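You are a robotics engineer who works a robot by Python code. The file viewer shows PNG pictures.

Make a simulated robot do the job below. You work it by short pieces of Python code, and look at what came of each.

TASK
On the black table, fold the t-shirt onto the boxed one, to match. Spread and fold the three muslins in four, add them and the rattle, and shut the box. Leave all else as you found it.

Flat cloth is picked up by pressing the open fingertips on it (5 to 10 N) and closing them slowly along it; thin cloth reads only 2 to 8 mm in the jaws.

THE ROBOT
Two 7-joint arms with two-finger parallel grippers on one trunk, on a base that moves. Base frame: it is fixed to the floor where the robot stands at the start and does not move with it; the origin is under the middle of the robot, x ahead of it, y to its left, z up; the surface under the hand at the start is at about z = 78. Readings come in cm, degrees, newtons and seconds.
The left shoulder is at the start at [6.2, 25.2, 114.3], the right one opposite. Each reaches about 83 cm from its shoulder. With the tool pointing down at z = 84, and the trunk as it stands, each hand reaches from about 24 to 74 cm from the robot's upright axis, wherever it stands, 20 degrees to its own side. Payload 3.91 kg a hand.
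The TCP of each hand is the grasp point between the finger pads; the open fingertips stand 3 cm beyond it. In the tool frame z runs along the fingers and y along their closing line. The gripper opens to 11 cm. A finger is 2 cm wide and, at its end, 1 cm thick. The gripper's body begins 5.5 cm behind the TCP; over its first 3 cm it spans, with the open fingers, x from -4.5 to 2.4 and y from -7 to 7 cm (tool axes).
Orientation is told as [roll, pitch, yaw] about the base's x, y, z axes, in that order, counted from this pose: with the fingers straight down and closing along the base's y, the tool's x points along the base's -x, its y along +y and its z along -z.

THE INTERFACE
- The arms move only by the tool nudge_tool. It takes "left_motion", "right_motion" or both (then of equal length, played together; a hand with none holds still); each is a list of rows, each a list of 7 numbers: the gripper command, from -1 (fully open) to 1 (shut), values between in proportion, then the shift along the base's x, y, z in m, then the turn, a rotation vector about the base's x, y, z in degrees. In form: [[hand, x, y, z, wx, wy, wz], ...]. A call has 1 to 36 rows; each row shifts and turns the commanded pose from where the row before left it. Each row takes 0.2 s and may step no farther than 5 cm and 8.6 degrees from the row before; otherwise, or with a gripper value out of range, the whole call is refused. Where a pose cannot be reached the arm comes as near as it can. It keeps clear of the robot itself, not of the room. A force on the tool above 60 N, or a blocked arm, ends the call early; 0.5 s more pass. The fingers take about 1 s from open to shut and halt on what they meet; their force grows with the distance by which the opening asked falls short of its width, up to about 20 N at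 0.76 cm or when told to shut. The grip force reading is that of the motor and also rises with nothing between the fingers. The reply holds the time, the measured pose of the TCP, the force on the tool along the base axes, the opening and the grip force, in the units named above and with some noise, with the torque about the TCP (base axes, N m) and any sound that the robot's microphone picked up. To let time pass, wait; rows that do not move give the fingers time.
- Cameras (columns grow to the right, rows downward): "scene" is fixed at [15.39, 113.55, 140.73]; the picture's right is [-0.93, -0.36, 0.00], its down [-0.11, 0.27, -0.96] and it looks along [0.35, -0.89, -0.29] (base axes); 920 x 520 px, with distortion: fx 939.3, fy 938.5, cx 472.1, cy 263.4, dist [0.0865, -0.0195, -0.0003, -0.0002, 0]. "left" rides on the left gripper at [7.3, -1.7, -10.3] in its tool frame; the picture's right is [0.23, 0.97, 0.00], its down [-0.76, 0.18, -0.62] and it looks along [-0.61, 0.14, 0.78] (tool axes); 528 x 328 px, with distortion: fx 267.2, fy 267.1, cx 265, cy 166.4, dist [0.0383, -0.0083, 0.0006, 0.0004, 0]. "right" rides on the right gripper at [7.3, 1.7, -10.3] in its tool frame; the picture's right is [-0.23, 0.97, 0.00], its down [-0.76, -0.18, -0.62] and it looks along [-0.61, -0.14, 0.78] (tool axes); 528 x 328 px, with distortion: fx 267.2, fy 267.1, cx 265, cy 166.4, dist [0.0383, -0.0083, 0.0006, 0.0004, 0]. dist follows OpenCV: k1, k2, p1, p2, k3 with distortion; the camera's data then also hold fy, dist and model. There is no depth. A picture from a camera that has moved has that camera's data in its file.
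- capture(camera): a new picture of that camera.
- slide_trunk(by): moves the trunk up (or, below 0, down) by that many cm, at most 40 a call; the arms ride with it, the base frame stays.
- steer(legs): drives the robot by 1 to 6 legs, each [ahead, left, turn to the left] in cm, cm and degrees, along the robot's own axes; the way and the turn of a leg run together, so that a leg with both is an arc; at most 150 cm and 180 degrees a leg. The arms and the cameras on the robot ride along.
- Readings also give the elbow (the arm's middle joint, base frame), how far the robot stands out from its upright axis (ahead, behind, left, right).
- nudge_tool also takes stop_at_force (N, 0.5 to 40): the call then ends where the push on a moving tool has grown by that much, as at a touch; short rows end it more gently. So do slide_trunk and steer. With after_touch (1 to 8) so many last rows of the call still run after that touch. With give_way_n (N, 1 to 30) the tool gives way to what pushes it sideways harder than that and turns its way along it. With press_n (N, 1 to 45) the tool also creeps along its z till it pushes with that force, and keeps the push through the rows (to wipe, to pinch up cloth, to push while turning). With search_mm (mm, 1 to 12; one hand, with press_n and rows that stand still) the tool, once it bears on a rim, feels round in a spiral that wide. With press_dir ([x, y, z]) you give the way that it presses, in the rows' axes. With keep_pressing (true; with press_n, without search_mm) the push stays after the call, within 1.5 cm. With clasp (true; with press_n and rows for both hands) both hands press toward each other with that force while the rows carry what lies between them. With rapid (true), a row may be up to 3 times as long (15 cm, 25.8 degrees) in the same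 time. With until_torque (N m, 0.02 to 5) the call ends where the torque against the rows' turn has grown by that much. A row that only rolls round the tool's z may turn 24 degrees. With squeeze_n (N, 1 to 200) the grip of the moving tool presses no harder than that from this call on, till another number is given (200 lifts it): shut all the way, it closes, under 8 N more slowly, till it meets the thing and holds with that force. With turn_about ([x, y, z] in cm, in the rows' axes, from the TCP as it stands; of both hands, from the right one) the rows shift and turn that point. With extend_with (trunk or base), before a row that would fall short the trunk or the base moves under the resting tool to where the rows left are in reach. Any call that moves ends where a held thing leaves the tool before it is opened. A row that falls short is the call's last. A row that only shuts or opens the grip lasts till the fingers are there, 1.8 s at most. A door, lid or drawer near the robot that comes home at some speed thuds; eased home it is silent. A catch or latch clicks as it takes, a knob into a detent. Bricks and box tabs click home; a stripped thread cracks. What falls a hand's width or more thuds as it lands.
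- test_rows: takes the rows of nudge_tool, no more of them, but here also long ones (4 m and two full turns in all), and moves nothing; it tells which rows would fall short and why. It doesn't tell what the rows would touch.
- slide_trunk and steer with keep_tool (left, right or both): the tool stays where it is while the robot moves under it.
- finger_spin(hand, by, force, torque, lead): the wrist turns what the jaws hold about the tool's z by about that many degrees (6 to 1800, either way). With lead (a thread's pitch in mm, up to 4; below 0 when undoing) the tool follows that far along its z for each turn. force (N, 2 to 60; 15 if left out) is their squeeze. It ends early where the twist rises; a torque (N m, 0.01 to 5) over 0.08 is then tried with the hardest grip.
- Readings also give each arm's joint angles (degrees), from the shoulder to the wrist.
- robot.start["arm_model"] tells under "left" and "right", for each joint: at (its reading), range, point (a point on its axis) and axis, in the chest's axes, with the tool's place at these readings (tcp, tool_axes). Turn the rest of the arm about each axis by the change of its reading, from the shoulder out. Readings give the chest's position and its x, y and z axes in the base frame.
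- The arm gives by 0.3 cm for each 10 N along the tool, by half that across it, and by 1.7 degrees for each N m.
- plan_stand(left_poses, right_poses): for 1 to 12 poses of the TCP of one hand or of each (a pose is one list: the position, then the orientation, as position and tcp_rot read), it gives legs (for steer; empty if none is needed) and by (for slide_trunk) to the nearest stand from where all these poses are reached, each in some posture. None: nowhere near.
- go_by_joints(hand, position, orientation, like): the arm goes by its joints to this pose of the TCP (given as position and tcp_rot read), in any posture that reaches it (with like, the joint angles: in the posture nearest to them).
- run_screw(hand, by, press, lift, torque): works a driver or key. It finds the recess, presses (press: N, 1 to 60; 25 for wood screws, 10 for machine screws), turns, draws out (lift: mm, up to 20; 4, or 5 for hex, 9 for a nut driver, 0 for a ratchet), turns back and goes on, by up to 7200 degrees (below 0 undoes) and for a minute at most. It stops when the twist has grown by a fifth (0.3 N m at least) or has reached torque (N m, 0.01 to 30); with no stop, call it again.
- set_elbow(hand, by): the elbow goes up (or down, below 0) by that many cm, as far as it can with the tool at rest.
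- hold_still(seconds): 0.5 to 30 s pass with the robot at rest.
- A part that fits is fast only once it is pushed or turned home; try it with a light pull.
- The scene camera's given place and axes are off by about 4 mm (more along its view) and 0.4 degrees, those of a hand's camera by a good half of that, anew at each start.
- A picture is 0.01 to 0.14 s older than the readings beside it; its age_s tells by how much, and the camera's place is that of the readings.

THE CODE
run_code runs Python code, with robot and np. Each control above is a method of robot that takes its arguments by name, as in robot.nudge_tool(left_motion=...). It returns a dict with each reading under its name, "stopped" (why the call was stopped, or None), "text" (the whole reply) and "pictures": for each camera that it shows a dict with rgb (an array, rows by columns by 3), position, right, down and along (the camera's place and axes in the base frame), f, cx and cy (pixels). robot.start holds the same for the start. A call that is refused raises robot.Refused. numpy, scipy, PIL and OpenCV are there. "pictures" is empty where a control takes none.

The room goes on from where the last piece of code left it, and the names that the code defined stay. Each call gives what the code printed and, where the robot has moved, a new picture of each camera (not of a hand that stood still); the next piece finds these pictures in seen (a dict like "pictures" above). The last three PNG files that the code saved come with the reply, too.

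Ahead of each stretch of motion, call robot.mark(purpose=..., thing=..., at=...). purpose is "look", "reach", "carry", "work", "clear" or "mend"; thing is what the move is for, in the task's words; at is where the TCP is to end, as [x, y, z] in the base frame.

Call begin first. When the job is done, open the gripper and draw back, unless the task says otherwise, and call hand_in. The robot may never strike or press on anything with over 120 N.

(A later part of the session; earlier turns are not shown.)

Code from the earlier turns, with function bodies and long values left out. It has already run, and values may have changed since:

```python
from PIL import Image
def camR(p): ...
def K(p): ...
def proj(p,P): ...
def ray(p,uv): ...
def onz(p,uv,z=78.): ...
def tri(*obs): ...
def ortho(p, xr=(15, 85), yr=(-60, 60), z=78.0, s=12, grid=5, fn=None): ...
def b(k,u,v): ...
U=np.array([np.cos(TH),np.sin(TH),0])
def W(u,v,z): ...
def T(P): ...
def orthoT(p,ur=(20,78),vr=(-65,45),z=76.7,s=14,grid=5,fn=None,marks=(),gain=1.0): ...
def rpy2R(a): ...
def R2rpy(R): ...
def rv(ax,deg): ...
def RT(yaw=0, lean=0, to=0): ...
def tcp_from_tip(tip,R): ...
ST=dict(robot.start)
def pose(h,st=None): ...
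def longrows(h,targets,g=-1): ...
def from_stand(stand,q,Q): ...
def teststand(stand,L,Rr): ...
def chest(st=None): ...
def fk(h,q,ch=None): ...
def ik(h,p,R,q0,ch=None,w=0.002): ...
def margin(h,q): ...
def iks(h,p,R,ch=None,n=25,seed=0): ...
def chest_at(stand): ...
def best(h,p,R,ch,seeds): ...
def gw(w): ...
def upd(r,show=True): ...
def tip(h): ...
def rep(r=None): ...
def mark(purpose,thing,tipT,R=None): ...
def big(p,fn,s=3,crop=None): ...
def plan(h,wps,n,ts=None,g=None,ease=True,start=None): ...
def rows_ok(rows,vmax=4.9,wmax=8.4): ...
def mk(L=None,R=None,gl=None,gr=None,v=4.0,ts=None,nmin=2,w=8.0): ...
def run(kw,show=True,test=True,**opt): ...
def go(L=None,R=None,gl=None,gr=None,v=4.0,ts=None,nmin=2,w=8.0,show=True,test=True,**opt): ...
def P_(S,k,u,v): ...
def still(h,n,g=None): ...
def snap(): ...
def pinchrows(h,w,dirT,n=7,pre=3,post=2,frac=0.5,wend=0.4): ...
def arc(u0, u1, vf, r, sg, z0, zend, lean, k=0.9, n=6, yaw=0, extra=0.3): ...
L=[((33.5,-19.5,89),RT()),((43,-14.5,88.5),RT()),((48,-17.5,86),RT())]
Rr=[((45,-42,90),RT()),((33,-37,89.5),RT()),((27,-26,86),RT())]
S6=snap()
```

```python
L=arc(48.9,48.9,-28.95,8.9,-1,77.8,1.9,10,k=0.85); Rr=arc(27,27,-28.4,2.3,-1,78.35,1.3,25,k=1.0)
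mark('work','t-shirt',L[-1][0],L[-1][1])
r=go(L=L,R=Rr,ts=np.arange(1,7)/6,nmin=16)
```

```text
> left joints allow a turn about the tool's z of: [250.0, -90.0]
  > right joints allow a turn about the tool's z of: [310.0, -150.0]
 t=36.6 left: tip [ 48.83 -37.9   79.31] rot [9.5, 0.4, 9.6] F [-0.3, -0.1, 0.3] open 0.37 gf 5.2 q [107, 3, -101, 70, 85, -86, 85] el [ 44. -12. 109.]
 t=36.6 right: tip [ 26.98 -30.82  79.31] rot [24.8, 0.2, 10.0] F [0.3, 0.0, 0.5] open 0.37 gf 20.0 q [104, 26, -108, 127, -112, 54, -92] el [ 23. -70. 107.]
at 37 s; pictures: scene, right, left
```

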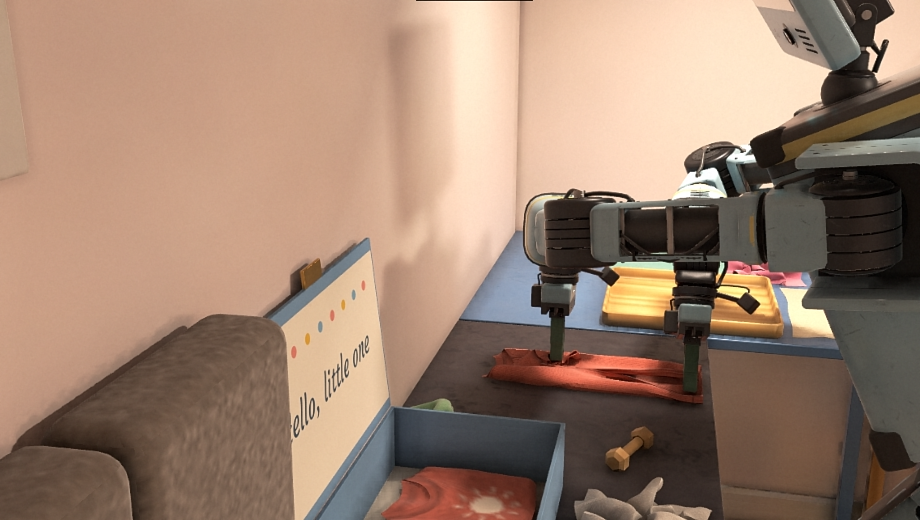

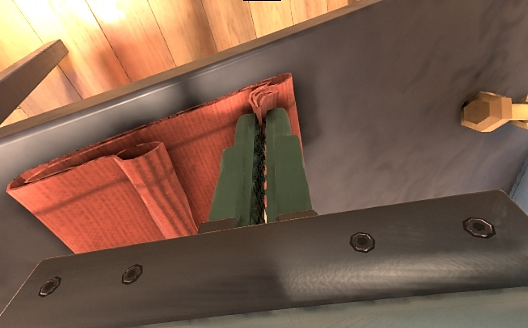

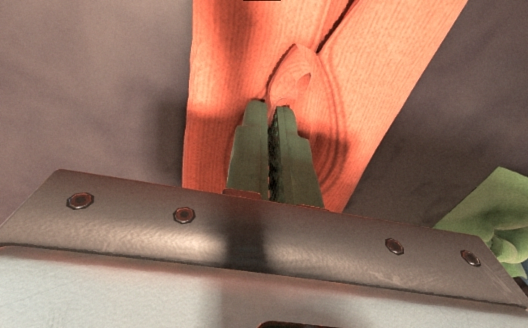

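```python
S7=snap()
big(S7['scene'],'a.png',s=6,crop=(465,320,725,435))
a=orthoT(S7['right'],ur=(22,36),vr=(-46,-24),z=78.8,s=36,grid=1)
b_=orthoT(S7['left'],ur=(42,56),vr=(-46,-24),z=78.6,s=36,grid=1)
Image.fromarray(np.hstack([a,b_])).save('b.png')
```

```text
at 37 s; pictures: a.png, b.png
```

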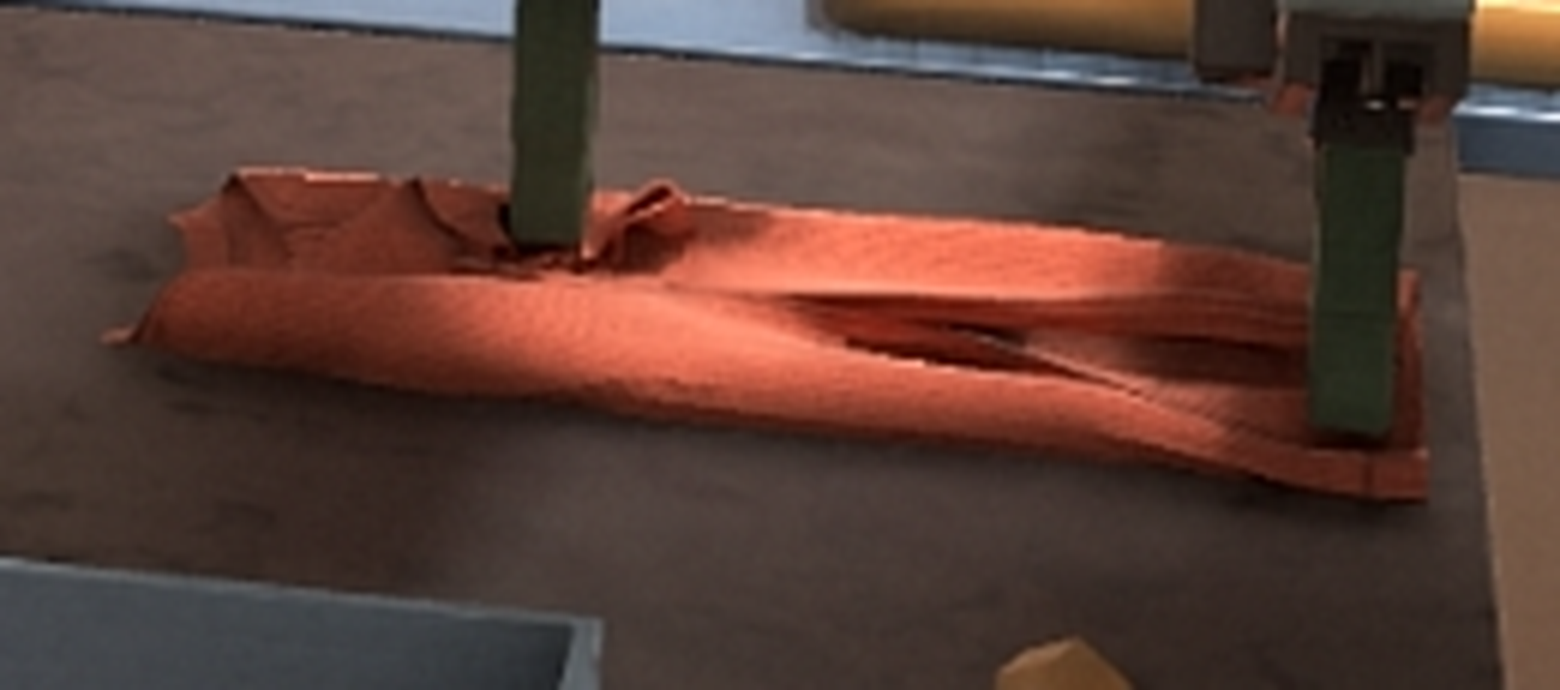

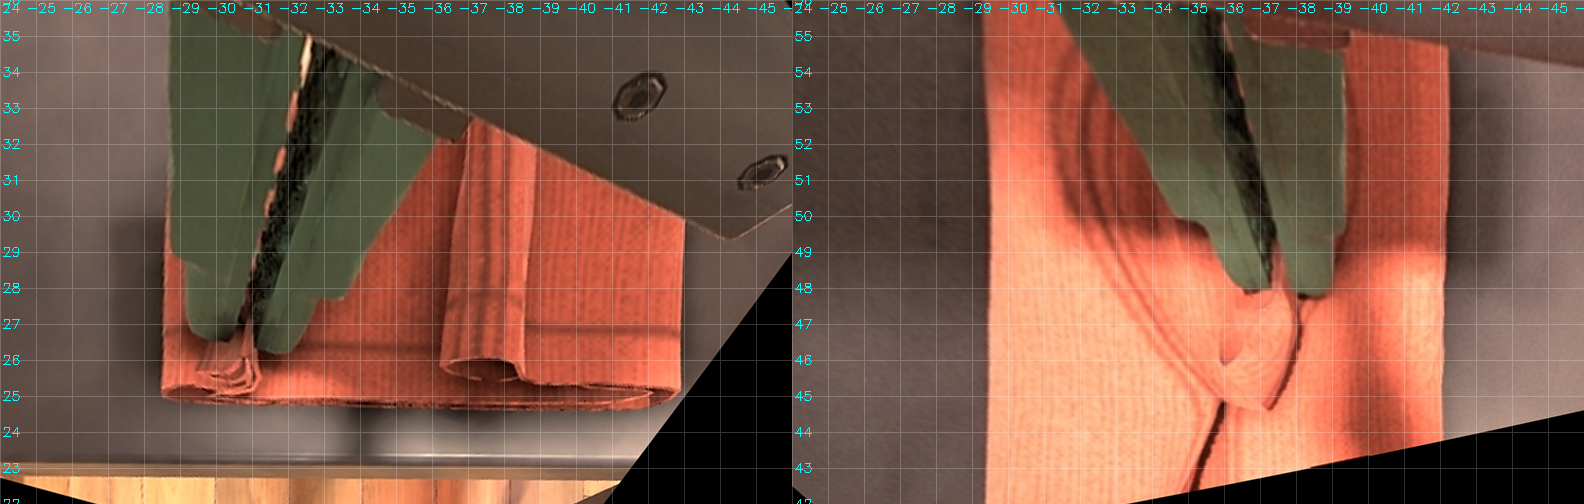

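```python
mark('clear','t-shirt',(48,-36,89))
Rr=[((27,-30.8,79.5),RT(0,20,90)),((27,-32.0,79.55),RT(0,4,90)),((27,-35.8,79.65),RT()),((27,-37,81.5),RT()),((26.5,-39,88),RT())]
L=[((48.85,-37.1,79.3),RT(0,8,90)),((48.85,-38.4,79.4),RT(0,2,90)),((48.7,-42.2,79.35),RT()),((48.5,-42.7,81.5),RT()),((48,-37,90),RT())]
gg=[(0,0),(0.2,0),(0.42,3.2),(1,3.2)]
r=go(L=L,R=Rr,ts=[0.15,0.38,0.66,0.8,1],nmin=15,gl=gg,gr=gg)
```

```text
> left joints allow a turn about the tool's z of: [260.0, -80.0]
  > right joints allow a turn about the tool's z of: [260.0, -80.0]
 t=40.2 left: tip [ 48.   -36.93  90.04] rot [0.2, 0.1, 10.2] F [-0.4, -0.2, 0.0] open 3.18 gf 0.0 q [116, 13, -94, 88, 90, -86, 91] el [ 46.  -6. 114.]
 t=40.2 right: tip [ 26.51 -39.04  87.98] rot [0.1, -0.2, 9.9] F [-0.3, -0.1, -0.3] open 3.16 gf 0.0 q [122, 24, -105, 134, -95, 77, -87] el [ 25. -69. 117.]
at 40 s; pictures: scene, right, left
```

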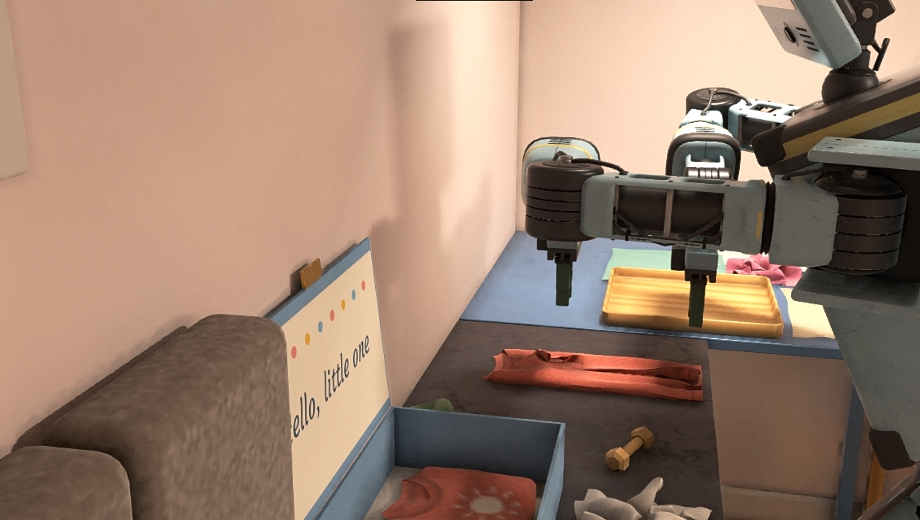

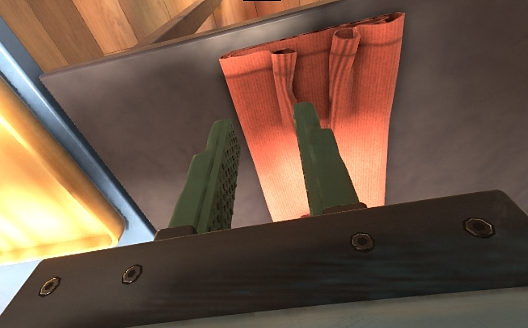

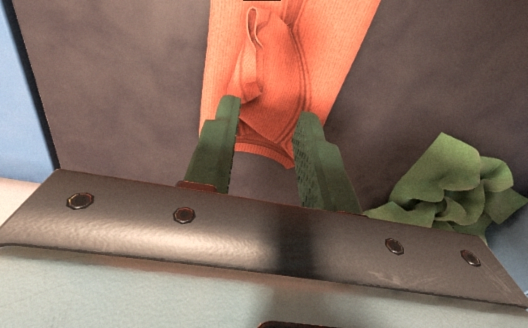

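```python
S8=snap()
big(S8['scene'],'a.png',s=6,crop=(465,320,725,435))
a=orthoT(S8['right'],ur=(20,46),vr=(-48,-24),z=78.8,s=32,grid=2)
b_=orthoT(S8['left'],ur=(40,66),vr=(-48,-24),z=78.3,s=32,grid=2)
Image.fromarray(np.hstack([a,b_])).save('b.png')
orthoT(S8['left'],ur=(46,72),vr=(-24,4),z=78.3,s=32,grid=2,fn='c.png',gain=1.3)
```

```text
at 40 s; pictures: a.png, b.png, c.png
```

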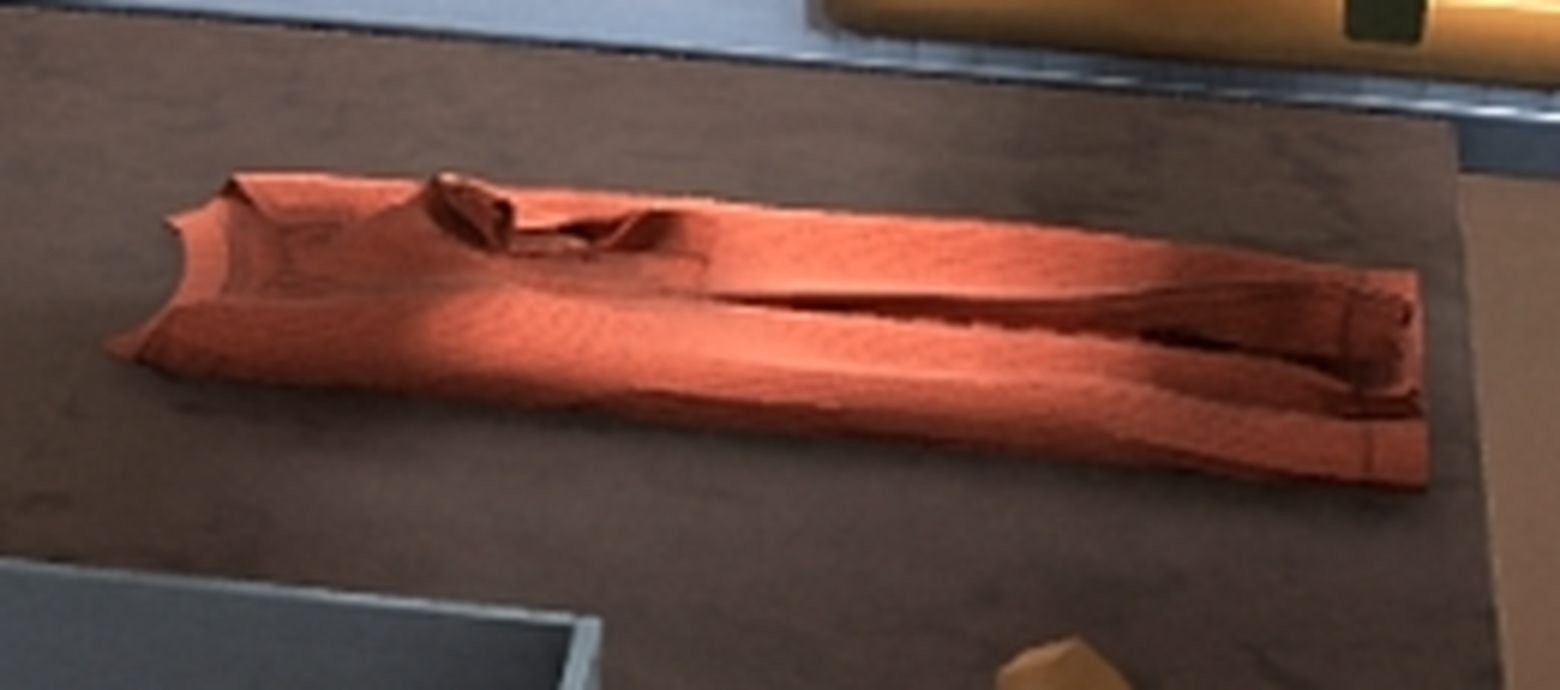

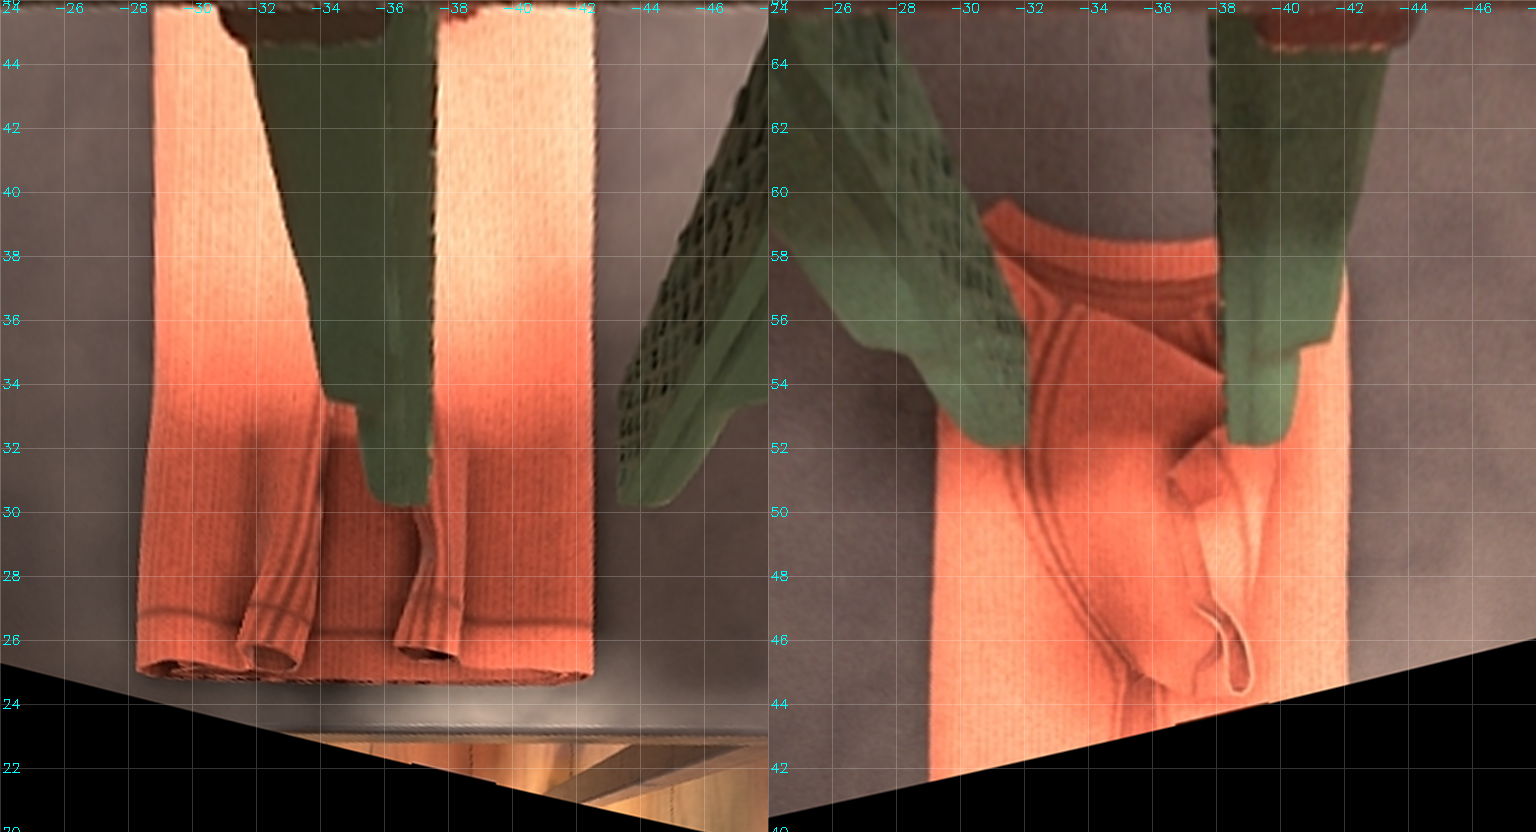

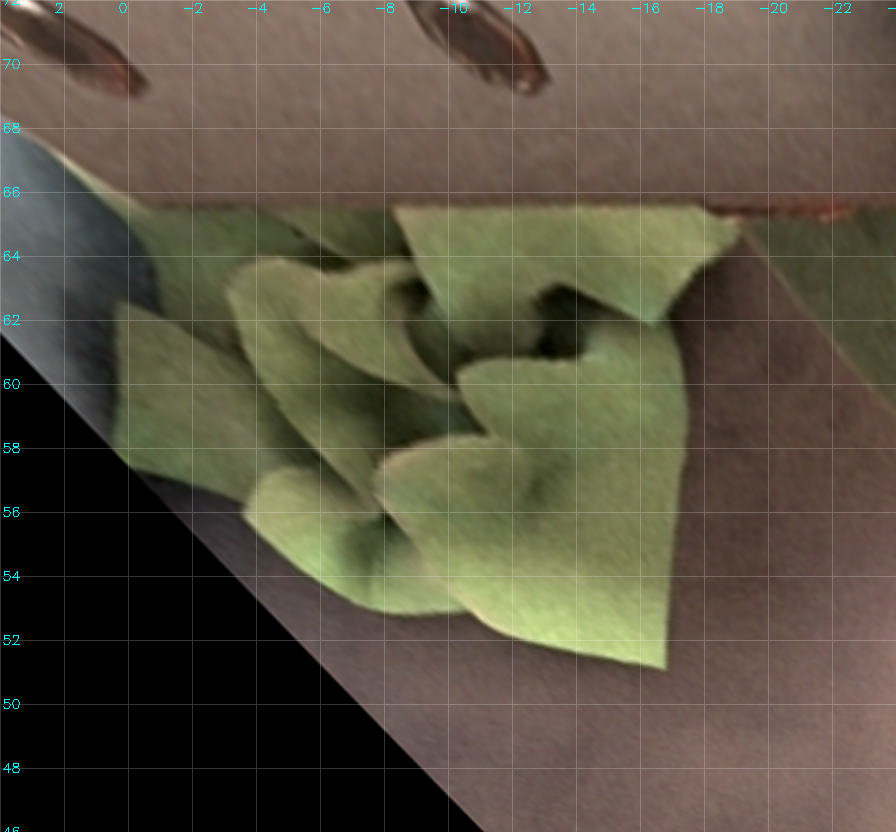

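```python
mark('reach','t-shirt',(57,-35.6,78),RT(-90,8,180))
r=go(L=[((56.5,-35.6,85),RT(-90,8,180))],R=[((32,-58,97),RT(25))],gl=2.3,gr=3.2,v=4.0)
S9={'left':robot.capture(camera='left')['pictures']['left']}
orthoT(S9['left'],ur=(48,64),vr=(-46,-25),z=77.9,s=56,grid=1,fn='a.png')
```

```text
> left joints allow a turn about the tool's z of: [140.0, -200.0]
  > right joints allow a turn about the tool's z of: [330.0, -10.0]
 t=43.4 left: tip [ 56.58 -35.67  84.93] rot [-8.1, 0.0, -79.9] F [-0.5, -0.1, 0.0] open 2.28 gf 0.1 q [109, 9, -92, 58, 93, -87, -24] el [ 45.  -9. 110.]
 t=43.4 right: tip [ 31.99 -57.98  97.01] rot [0.2, 0.0, 34.9] F [-0.2, -0.2, -0.3] open 3.16 gf 0.1 q [133, 55, -101, 124, -80, 87, -154] el [ 10. -80. 120.]
at 43 s; pictures: scene, right, left, a.png
```

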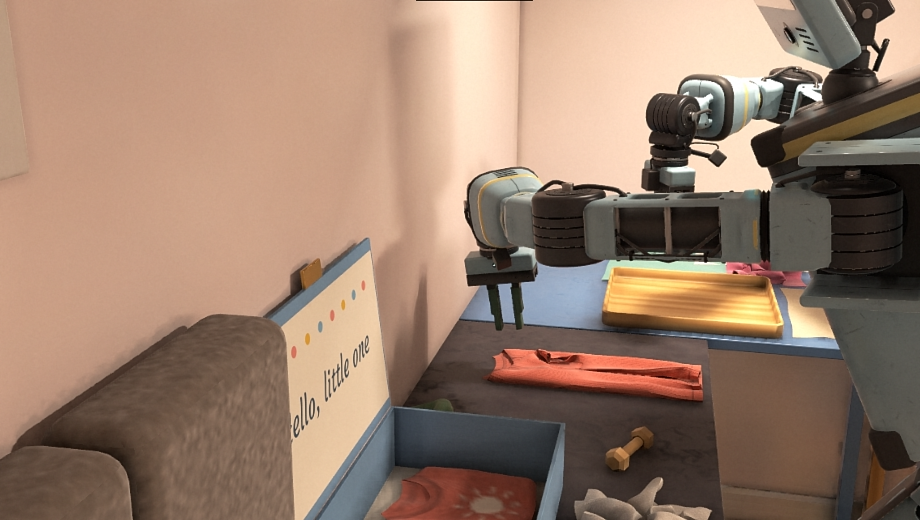

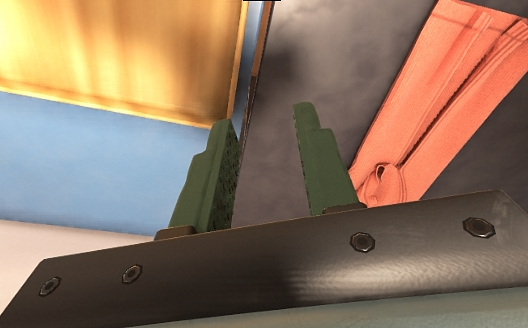

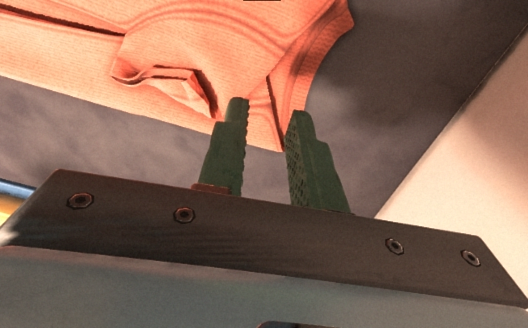

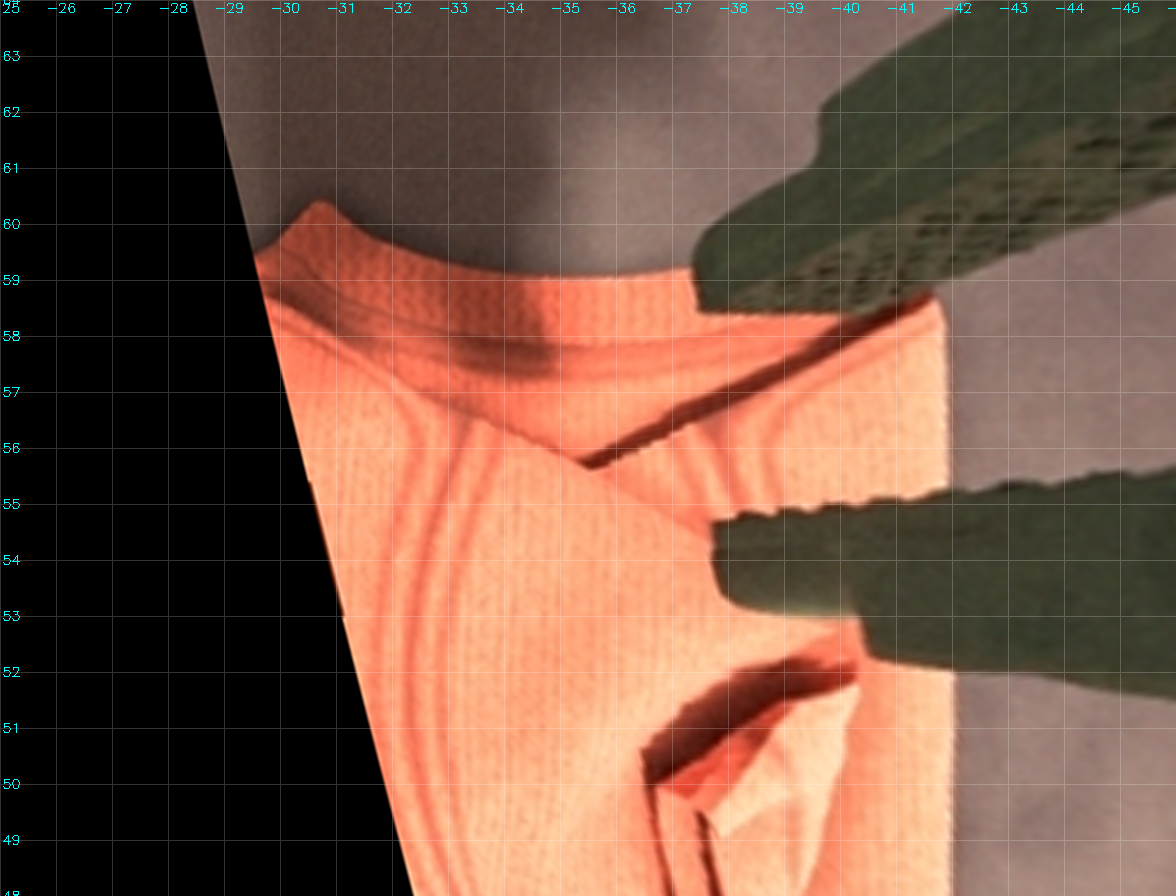

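```python
Rg=RT(-90,8,180)
r=go(L=[((57.65,-35.35,80.5),Rg),((57.55,-35.35,78.7),Rg)],v=2.5,show=False)
mark('work','t-shirt',(56.5,-35.35,78),Rg)
r=run(dict(left_motion=pinchrows('left',2.3,(-1,0),pre=6,n=6)),press_n=8,test=False)
```

```text
> left joints allow a turn about the tool's z of: [140.0, -200.0]
 t=47.5 left: tip [ 56.48 -35.42  77.58] rot [-7.4, -0.2, -80.1] F [1.9, 0.3, 8.1] open 0.0 gf 3.6 q [103, 7, -95, 54, 90, -80, -26] el [ 44. -10. 106.]
 t=47.5 right: tip [ 31.98 -57.96  97.01] rot [0.1, 0.0, 34.8] F [-0.1, -0.1, -0.4] open 3.16 gf 0.0 q [133, 55, -101, 124, -80, 87, -154] el [ 10. -80. 120.]
at 48 s; pictures: scene, left
```

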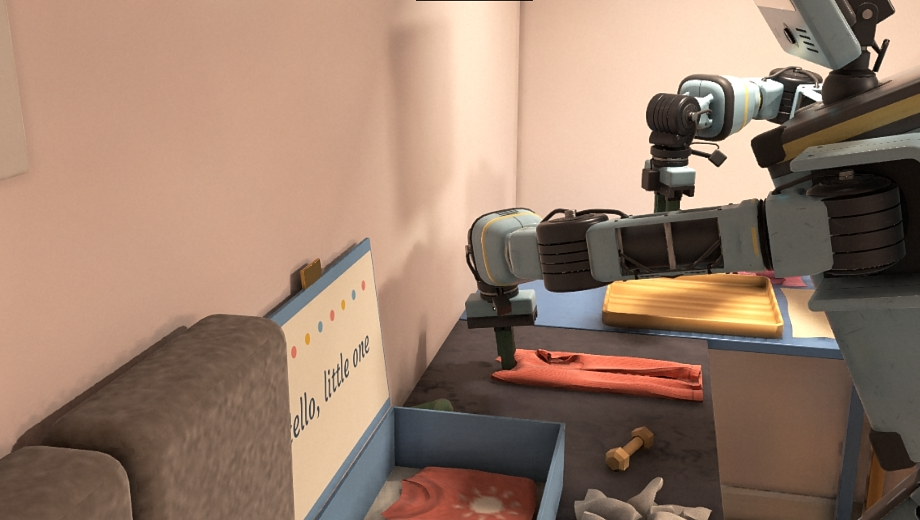

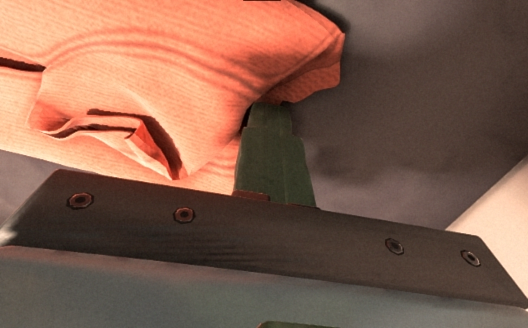

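```python
S10=snap()
big(S10['scene'],'a.png',s=8,crop=(465,320,625,415))
big(S10['left'],'b.png',s=4,crop=(60,0,400,220))
orthoT(S10['left'],ur=(46,64),vr=(-46,-25),z=77.9,s=50,grid=1,fn='c.png')
```

```text
at 48 s; pictures: a.png, b.png, c.png
```

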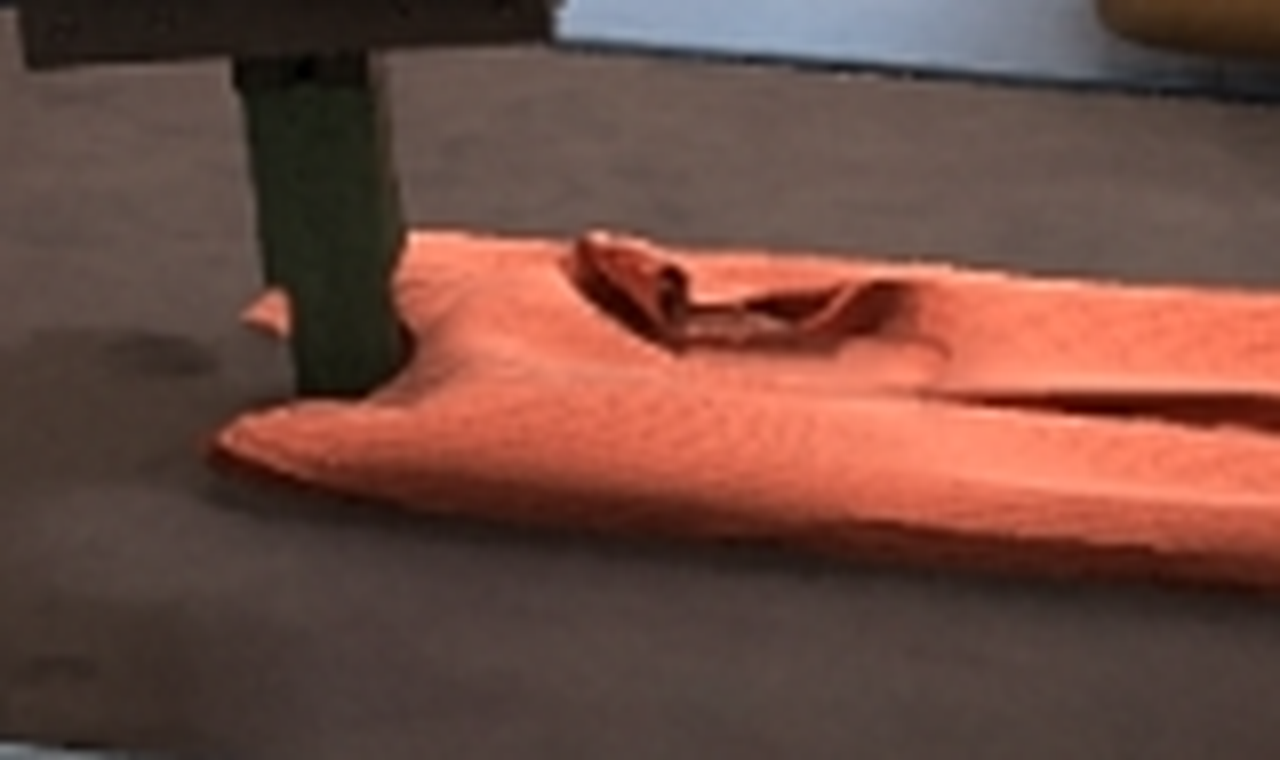

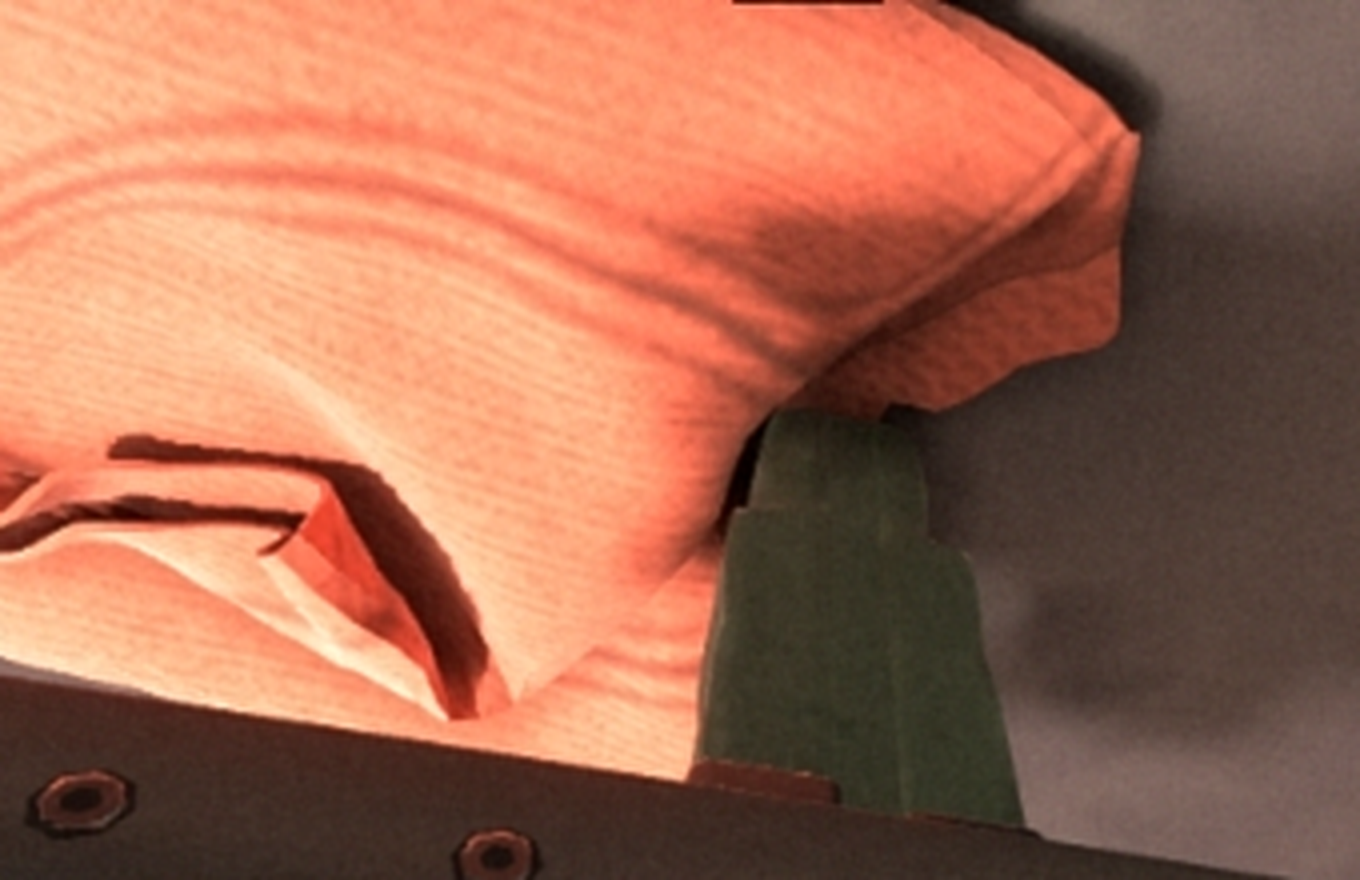

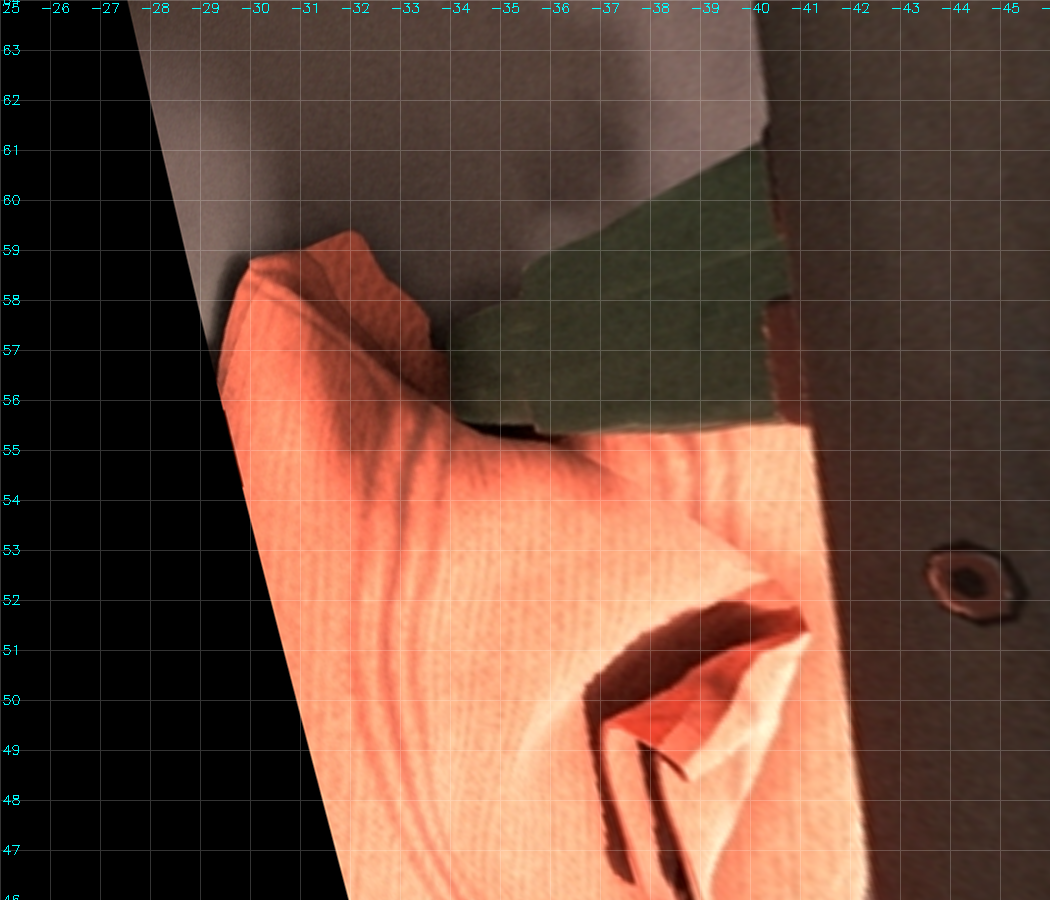

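```python
mark('mend','t-shirt',(57.5,-35.35,77.7),RT(-90,2,180))
n=6; d=U*0.5*2.4/n/100
rows=[[gw(2.4*(i+1)/n),float(d[0]),float(d[1]),0,0,0,0] for i in range(n)]+[[gw(2.4),0,0,0,0,0,0]]*2
r=run(dict(left_motion=rows),press_n=5,test=False)
t=tip('left'); 
r=go(L=[((t[0]-0.02,t[1],t[2]-0.1),RT(-90,2,180))],nmin=3)
```

```text
> left joints allow a turn about the tool's z of: [140.0, -200.0]
 t=49.3 left: tip [ 57.57 -35.48  77.76] rot [-7.8, -0.1, -79.9] F [-1.6, -0.3, 5.8] open 2.33 gf 0.1 q [103, 5, -94, 49, 90, -81, -30] el [ 44. -11. 106.]
 t=49.3 right: tip [ 31.99 -57.94  97.05] rot [0.1, 0.0, 34.8] F [-0.2, 0.0, -0.4] open 3.16 gf 0.1 q [133, 55, -101, 124, -80, 87, -154] el [ 10. -80. 120.]
  > left joints allow a turn about the tool's z of: [140.0, -190.0]
 t=50.2 left: tip [ 57.54 -35.49  77.63] rot [-2.1, 0.1, -80.1] F [-0.8, -0.3, 4.9] open 2.36 gf 0.1 q [104, 8, -96, 57, 86, -78, -23] el [ 44.  -9. 107.]
 t=50.2 right: tip [ 32.02 -57.94  97.03] rot [0.1, 0.0, 34.8] F [-0.1, 0.0, -0.3] open 3.16 gf 0.0 q [133, 55, -101, 124, -80, 87, -154] el [ 10. -80. 120.]
at 50 s; pictures: scene, left
```

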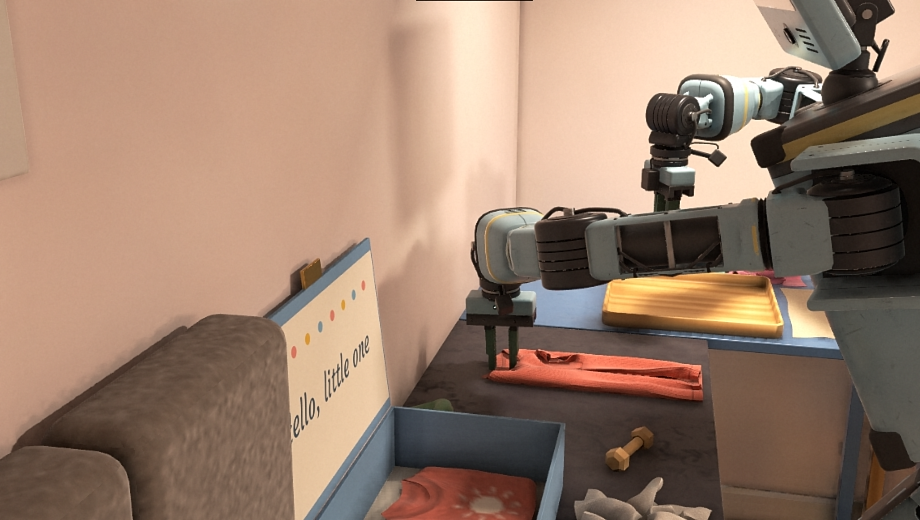

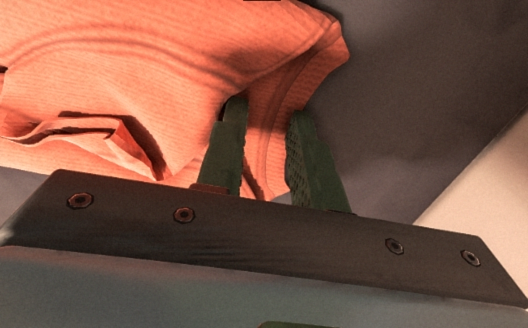

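```python
def cop(h):
    F=T(ST[h+'_force']); M=T(ST[h+'_moment'])*100; p,R=pose(h); r0=T(3*R[:,2]); M=M-np.cross(r0,F)
    return np.round([-M[1]/F[2],M[0]/F[2]],2),F.round(1),M.round(1)
print(ST['left_moment'],cop('left'))
S11=snap(); big(S11['left'],'b.png',s=6,crop=(180,20,380,220))
```

```text
[-0.02, -0.08, 0.0] (array([ 2.16, -0.6 ]), array([-0.8, -0.2,  4.9]), array([ -2.9, -10.6,  -0. ]))
at 50 s; pictures: b.png
```

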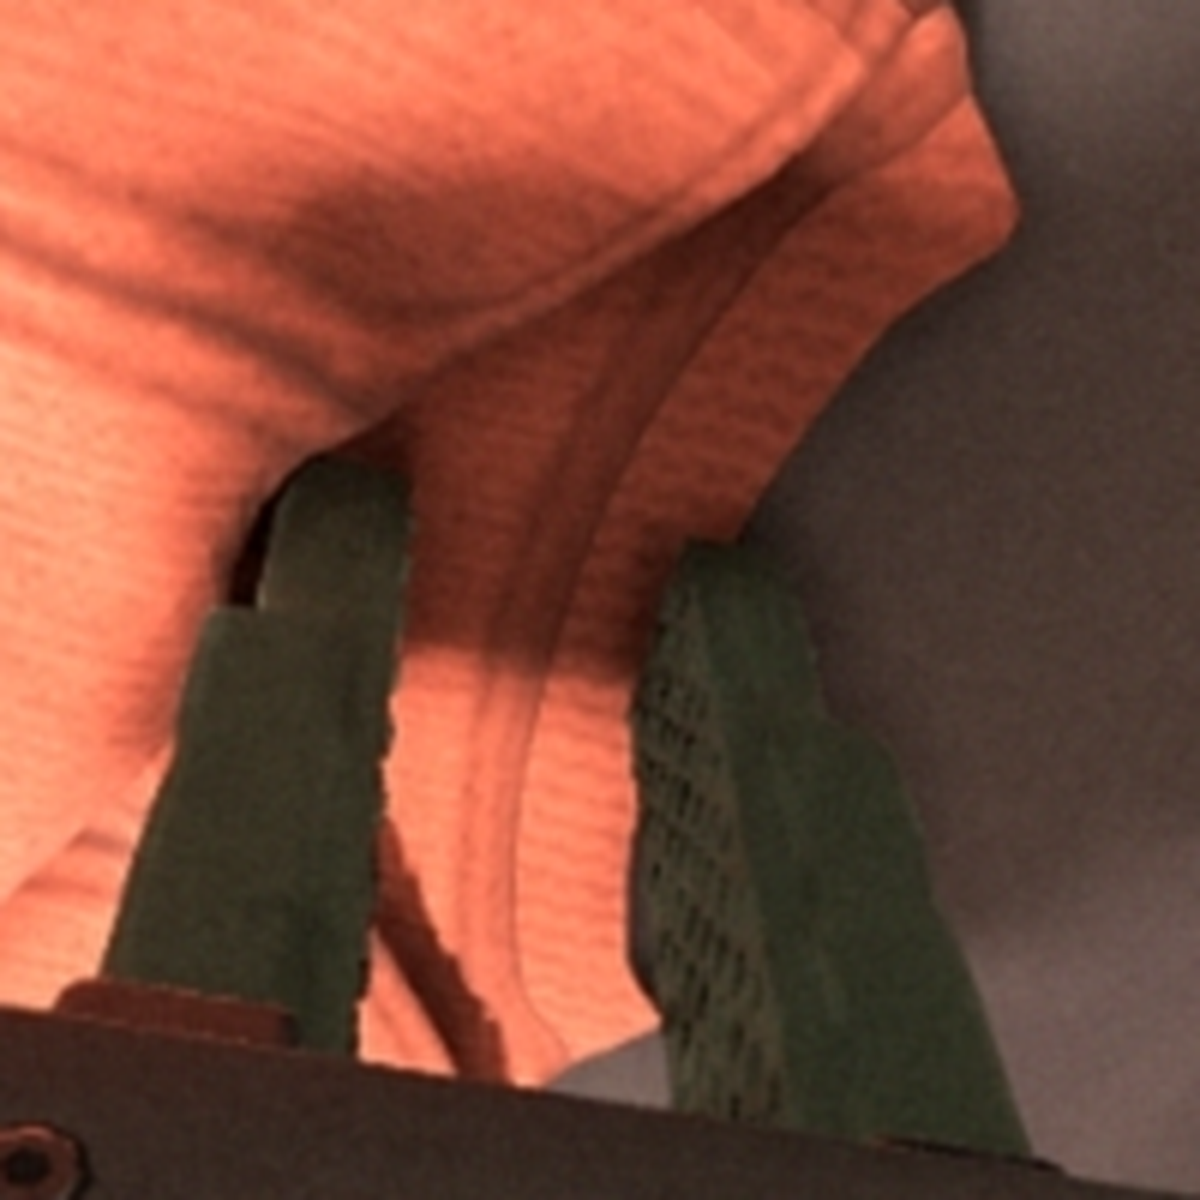

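```python
t=tip('left')
kw=mk(L=[((t[0],t[1],t[2]-0.1),RT(-90,0.5,0))],nmin=3); kw['left_motion']+=still('left',3)
r=run(kw,press_n=8,test=False); print(ST['left_moment'],cop('left'))
```

```text
> left joints allow a turn about the tool's z of: [150.0, -190.0]
 t=51.5 left: tip [ 57.54 -35.5   77.63] rot [0.2, -0.2, -80.1] F [-0.2, -0.4, 7.8] open 2.36 gf 0.1 q [104, 9, -97, 60, 84, -76, -20] el [ 44.  -9. 107.]
 t=51.5 right: tip [ 31.99 -57.94  97.04] rot [0.1, 0.0, 34.8] F [-0.1, 0.0, -0.3] open 3.16 gf 0.2 q [133, 55, -101, 124, -80, 87, -154] el [ 10. -80. 120.]
[-0.01, 0.12, 0.0] (array([-1.45,  0.29]), array([-0.3, -0.4,  7.8]), array([ 2.3, 11.3,  0. ]))
at 52 s; pictures: scene
```

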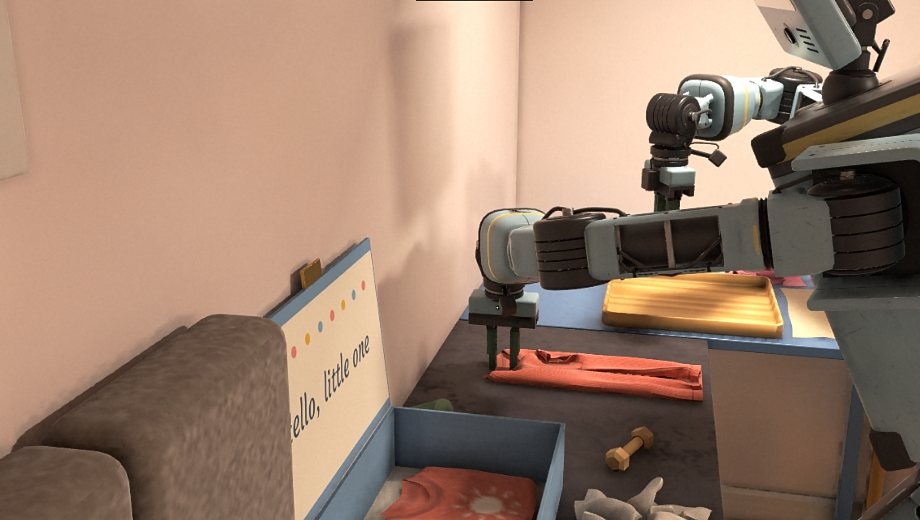

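```python
t=tip('left')
kw=mk(L=[((t[0],t[1],t[2]),RT(-90,0.6,180))],nmin=2); kw['left_motion']+=pinchrows('left',2.36,(-1,0),pre=1,n=6)
mark('work','t-shirt',(56.5,-35.5,77.6),RT(-90))
r=run(kw,press_n=8,test=False); print(ST['left_moment'],cop('left'))
```

```text
> left joints allow a turn about the tool's z of: [150.0, -190.0]
 t=54.0 left: tip [ 56.68 -35.44  77.61] rot [-0.1, 0.0, -79.9] F [1.6, -0.1, 9.7] open 0.2 gf 4.3 q [104, 10, -97, 63, 83, -77, -19] el [ 44.  -8. 107.]
 t=54.0 right: tip [ 32.01 -57.93  97.05] rot [0.1, 0.0, 34.8] F [-0.2, 0.0, -0.3] open 3.16 gf 0.0 q [133, 55, -101, 124, -80, 87, -154] el [ 10. -80. 120.]
[0.06, 0.04, 0.0] (array([-0.78,  0.8 ]), array([ 1.6, -0.4,  9.7]), array([ 7.7,  7.5, -0. ]))
at 54 s; pictures: scene, left
```

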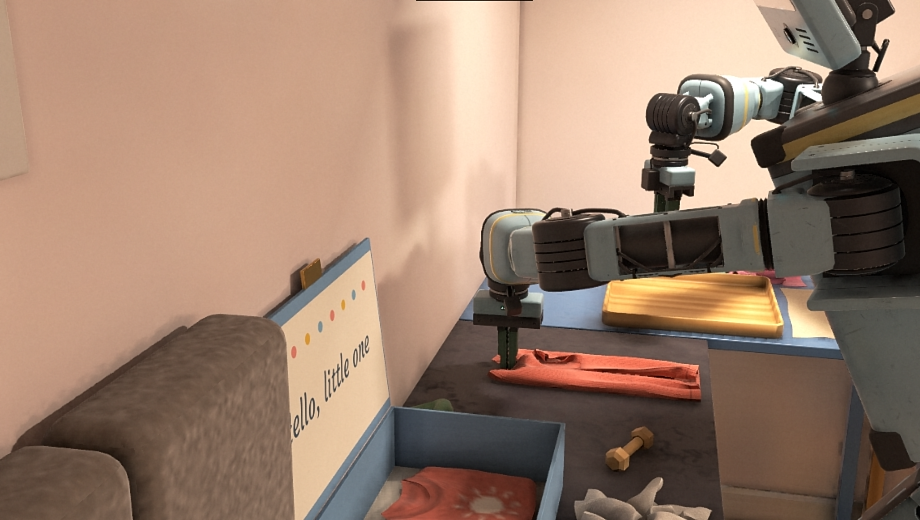

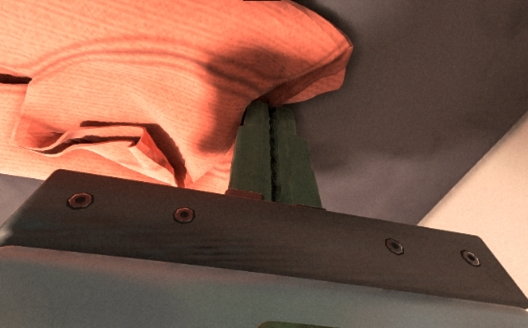

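```python
L=[]
for i in range(1,9):
    th=np.pi*i/8; f=i/8
    L.append(((42.6+14.1*np.cos(th),-35.5,77.6+11.5*np.sin(th)**1.15+2.2*f*f),RT(-90,18*f,0)))
mark('work','t-shirt',L[-1][0],L[-1][1])
r=go(L=L,ts=np.arange(1,9)/8,nmin=20)
S12={'right':robot.capture(camera='right')['pictures']['right']}
big(S12['right'],'a.png')
```

```text
> left joints allow a turn about the tool's z of: [160.0, -140.0]
 t=58.4 left: tip [ 28.42 -35.47  79.28] rot [17.9, 0.4, -80.2] F [0.3, 0.0, 0.0] open 0.2 gf 3.9 q [107, -1, -110, 118, 61, -92, 51] el [ 43. -14. 108.]
 t=58.4 right: tip [ 32.04 -57.96  97.03] rot [0.1, 0.0, 34.8] F [-0.2, -0.1, -0.5] open 3.16 gf 0.0 q [133, 55, -101, 124, -80, 87, -154] el [ 10. -80. 120.]
at 59 s; pictures: scene, left, a.png
```

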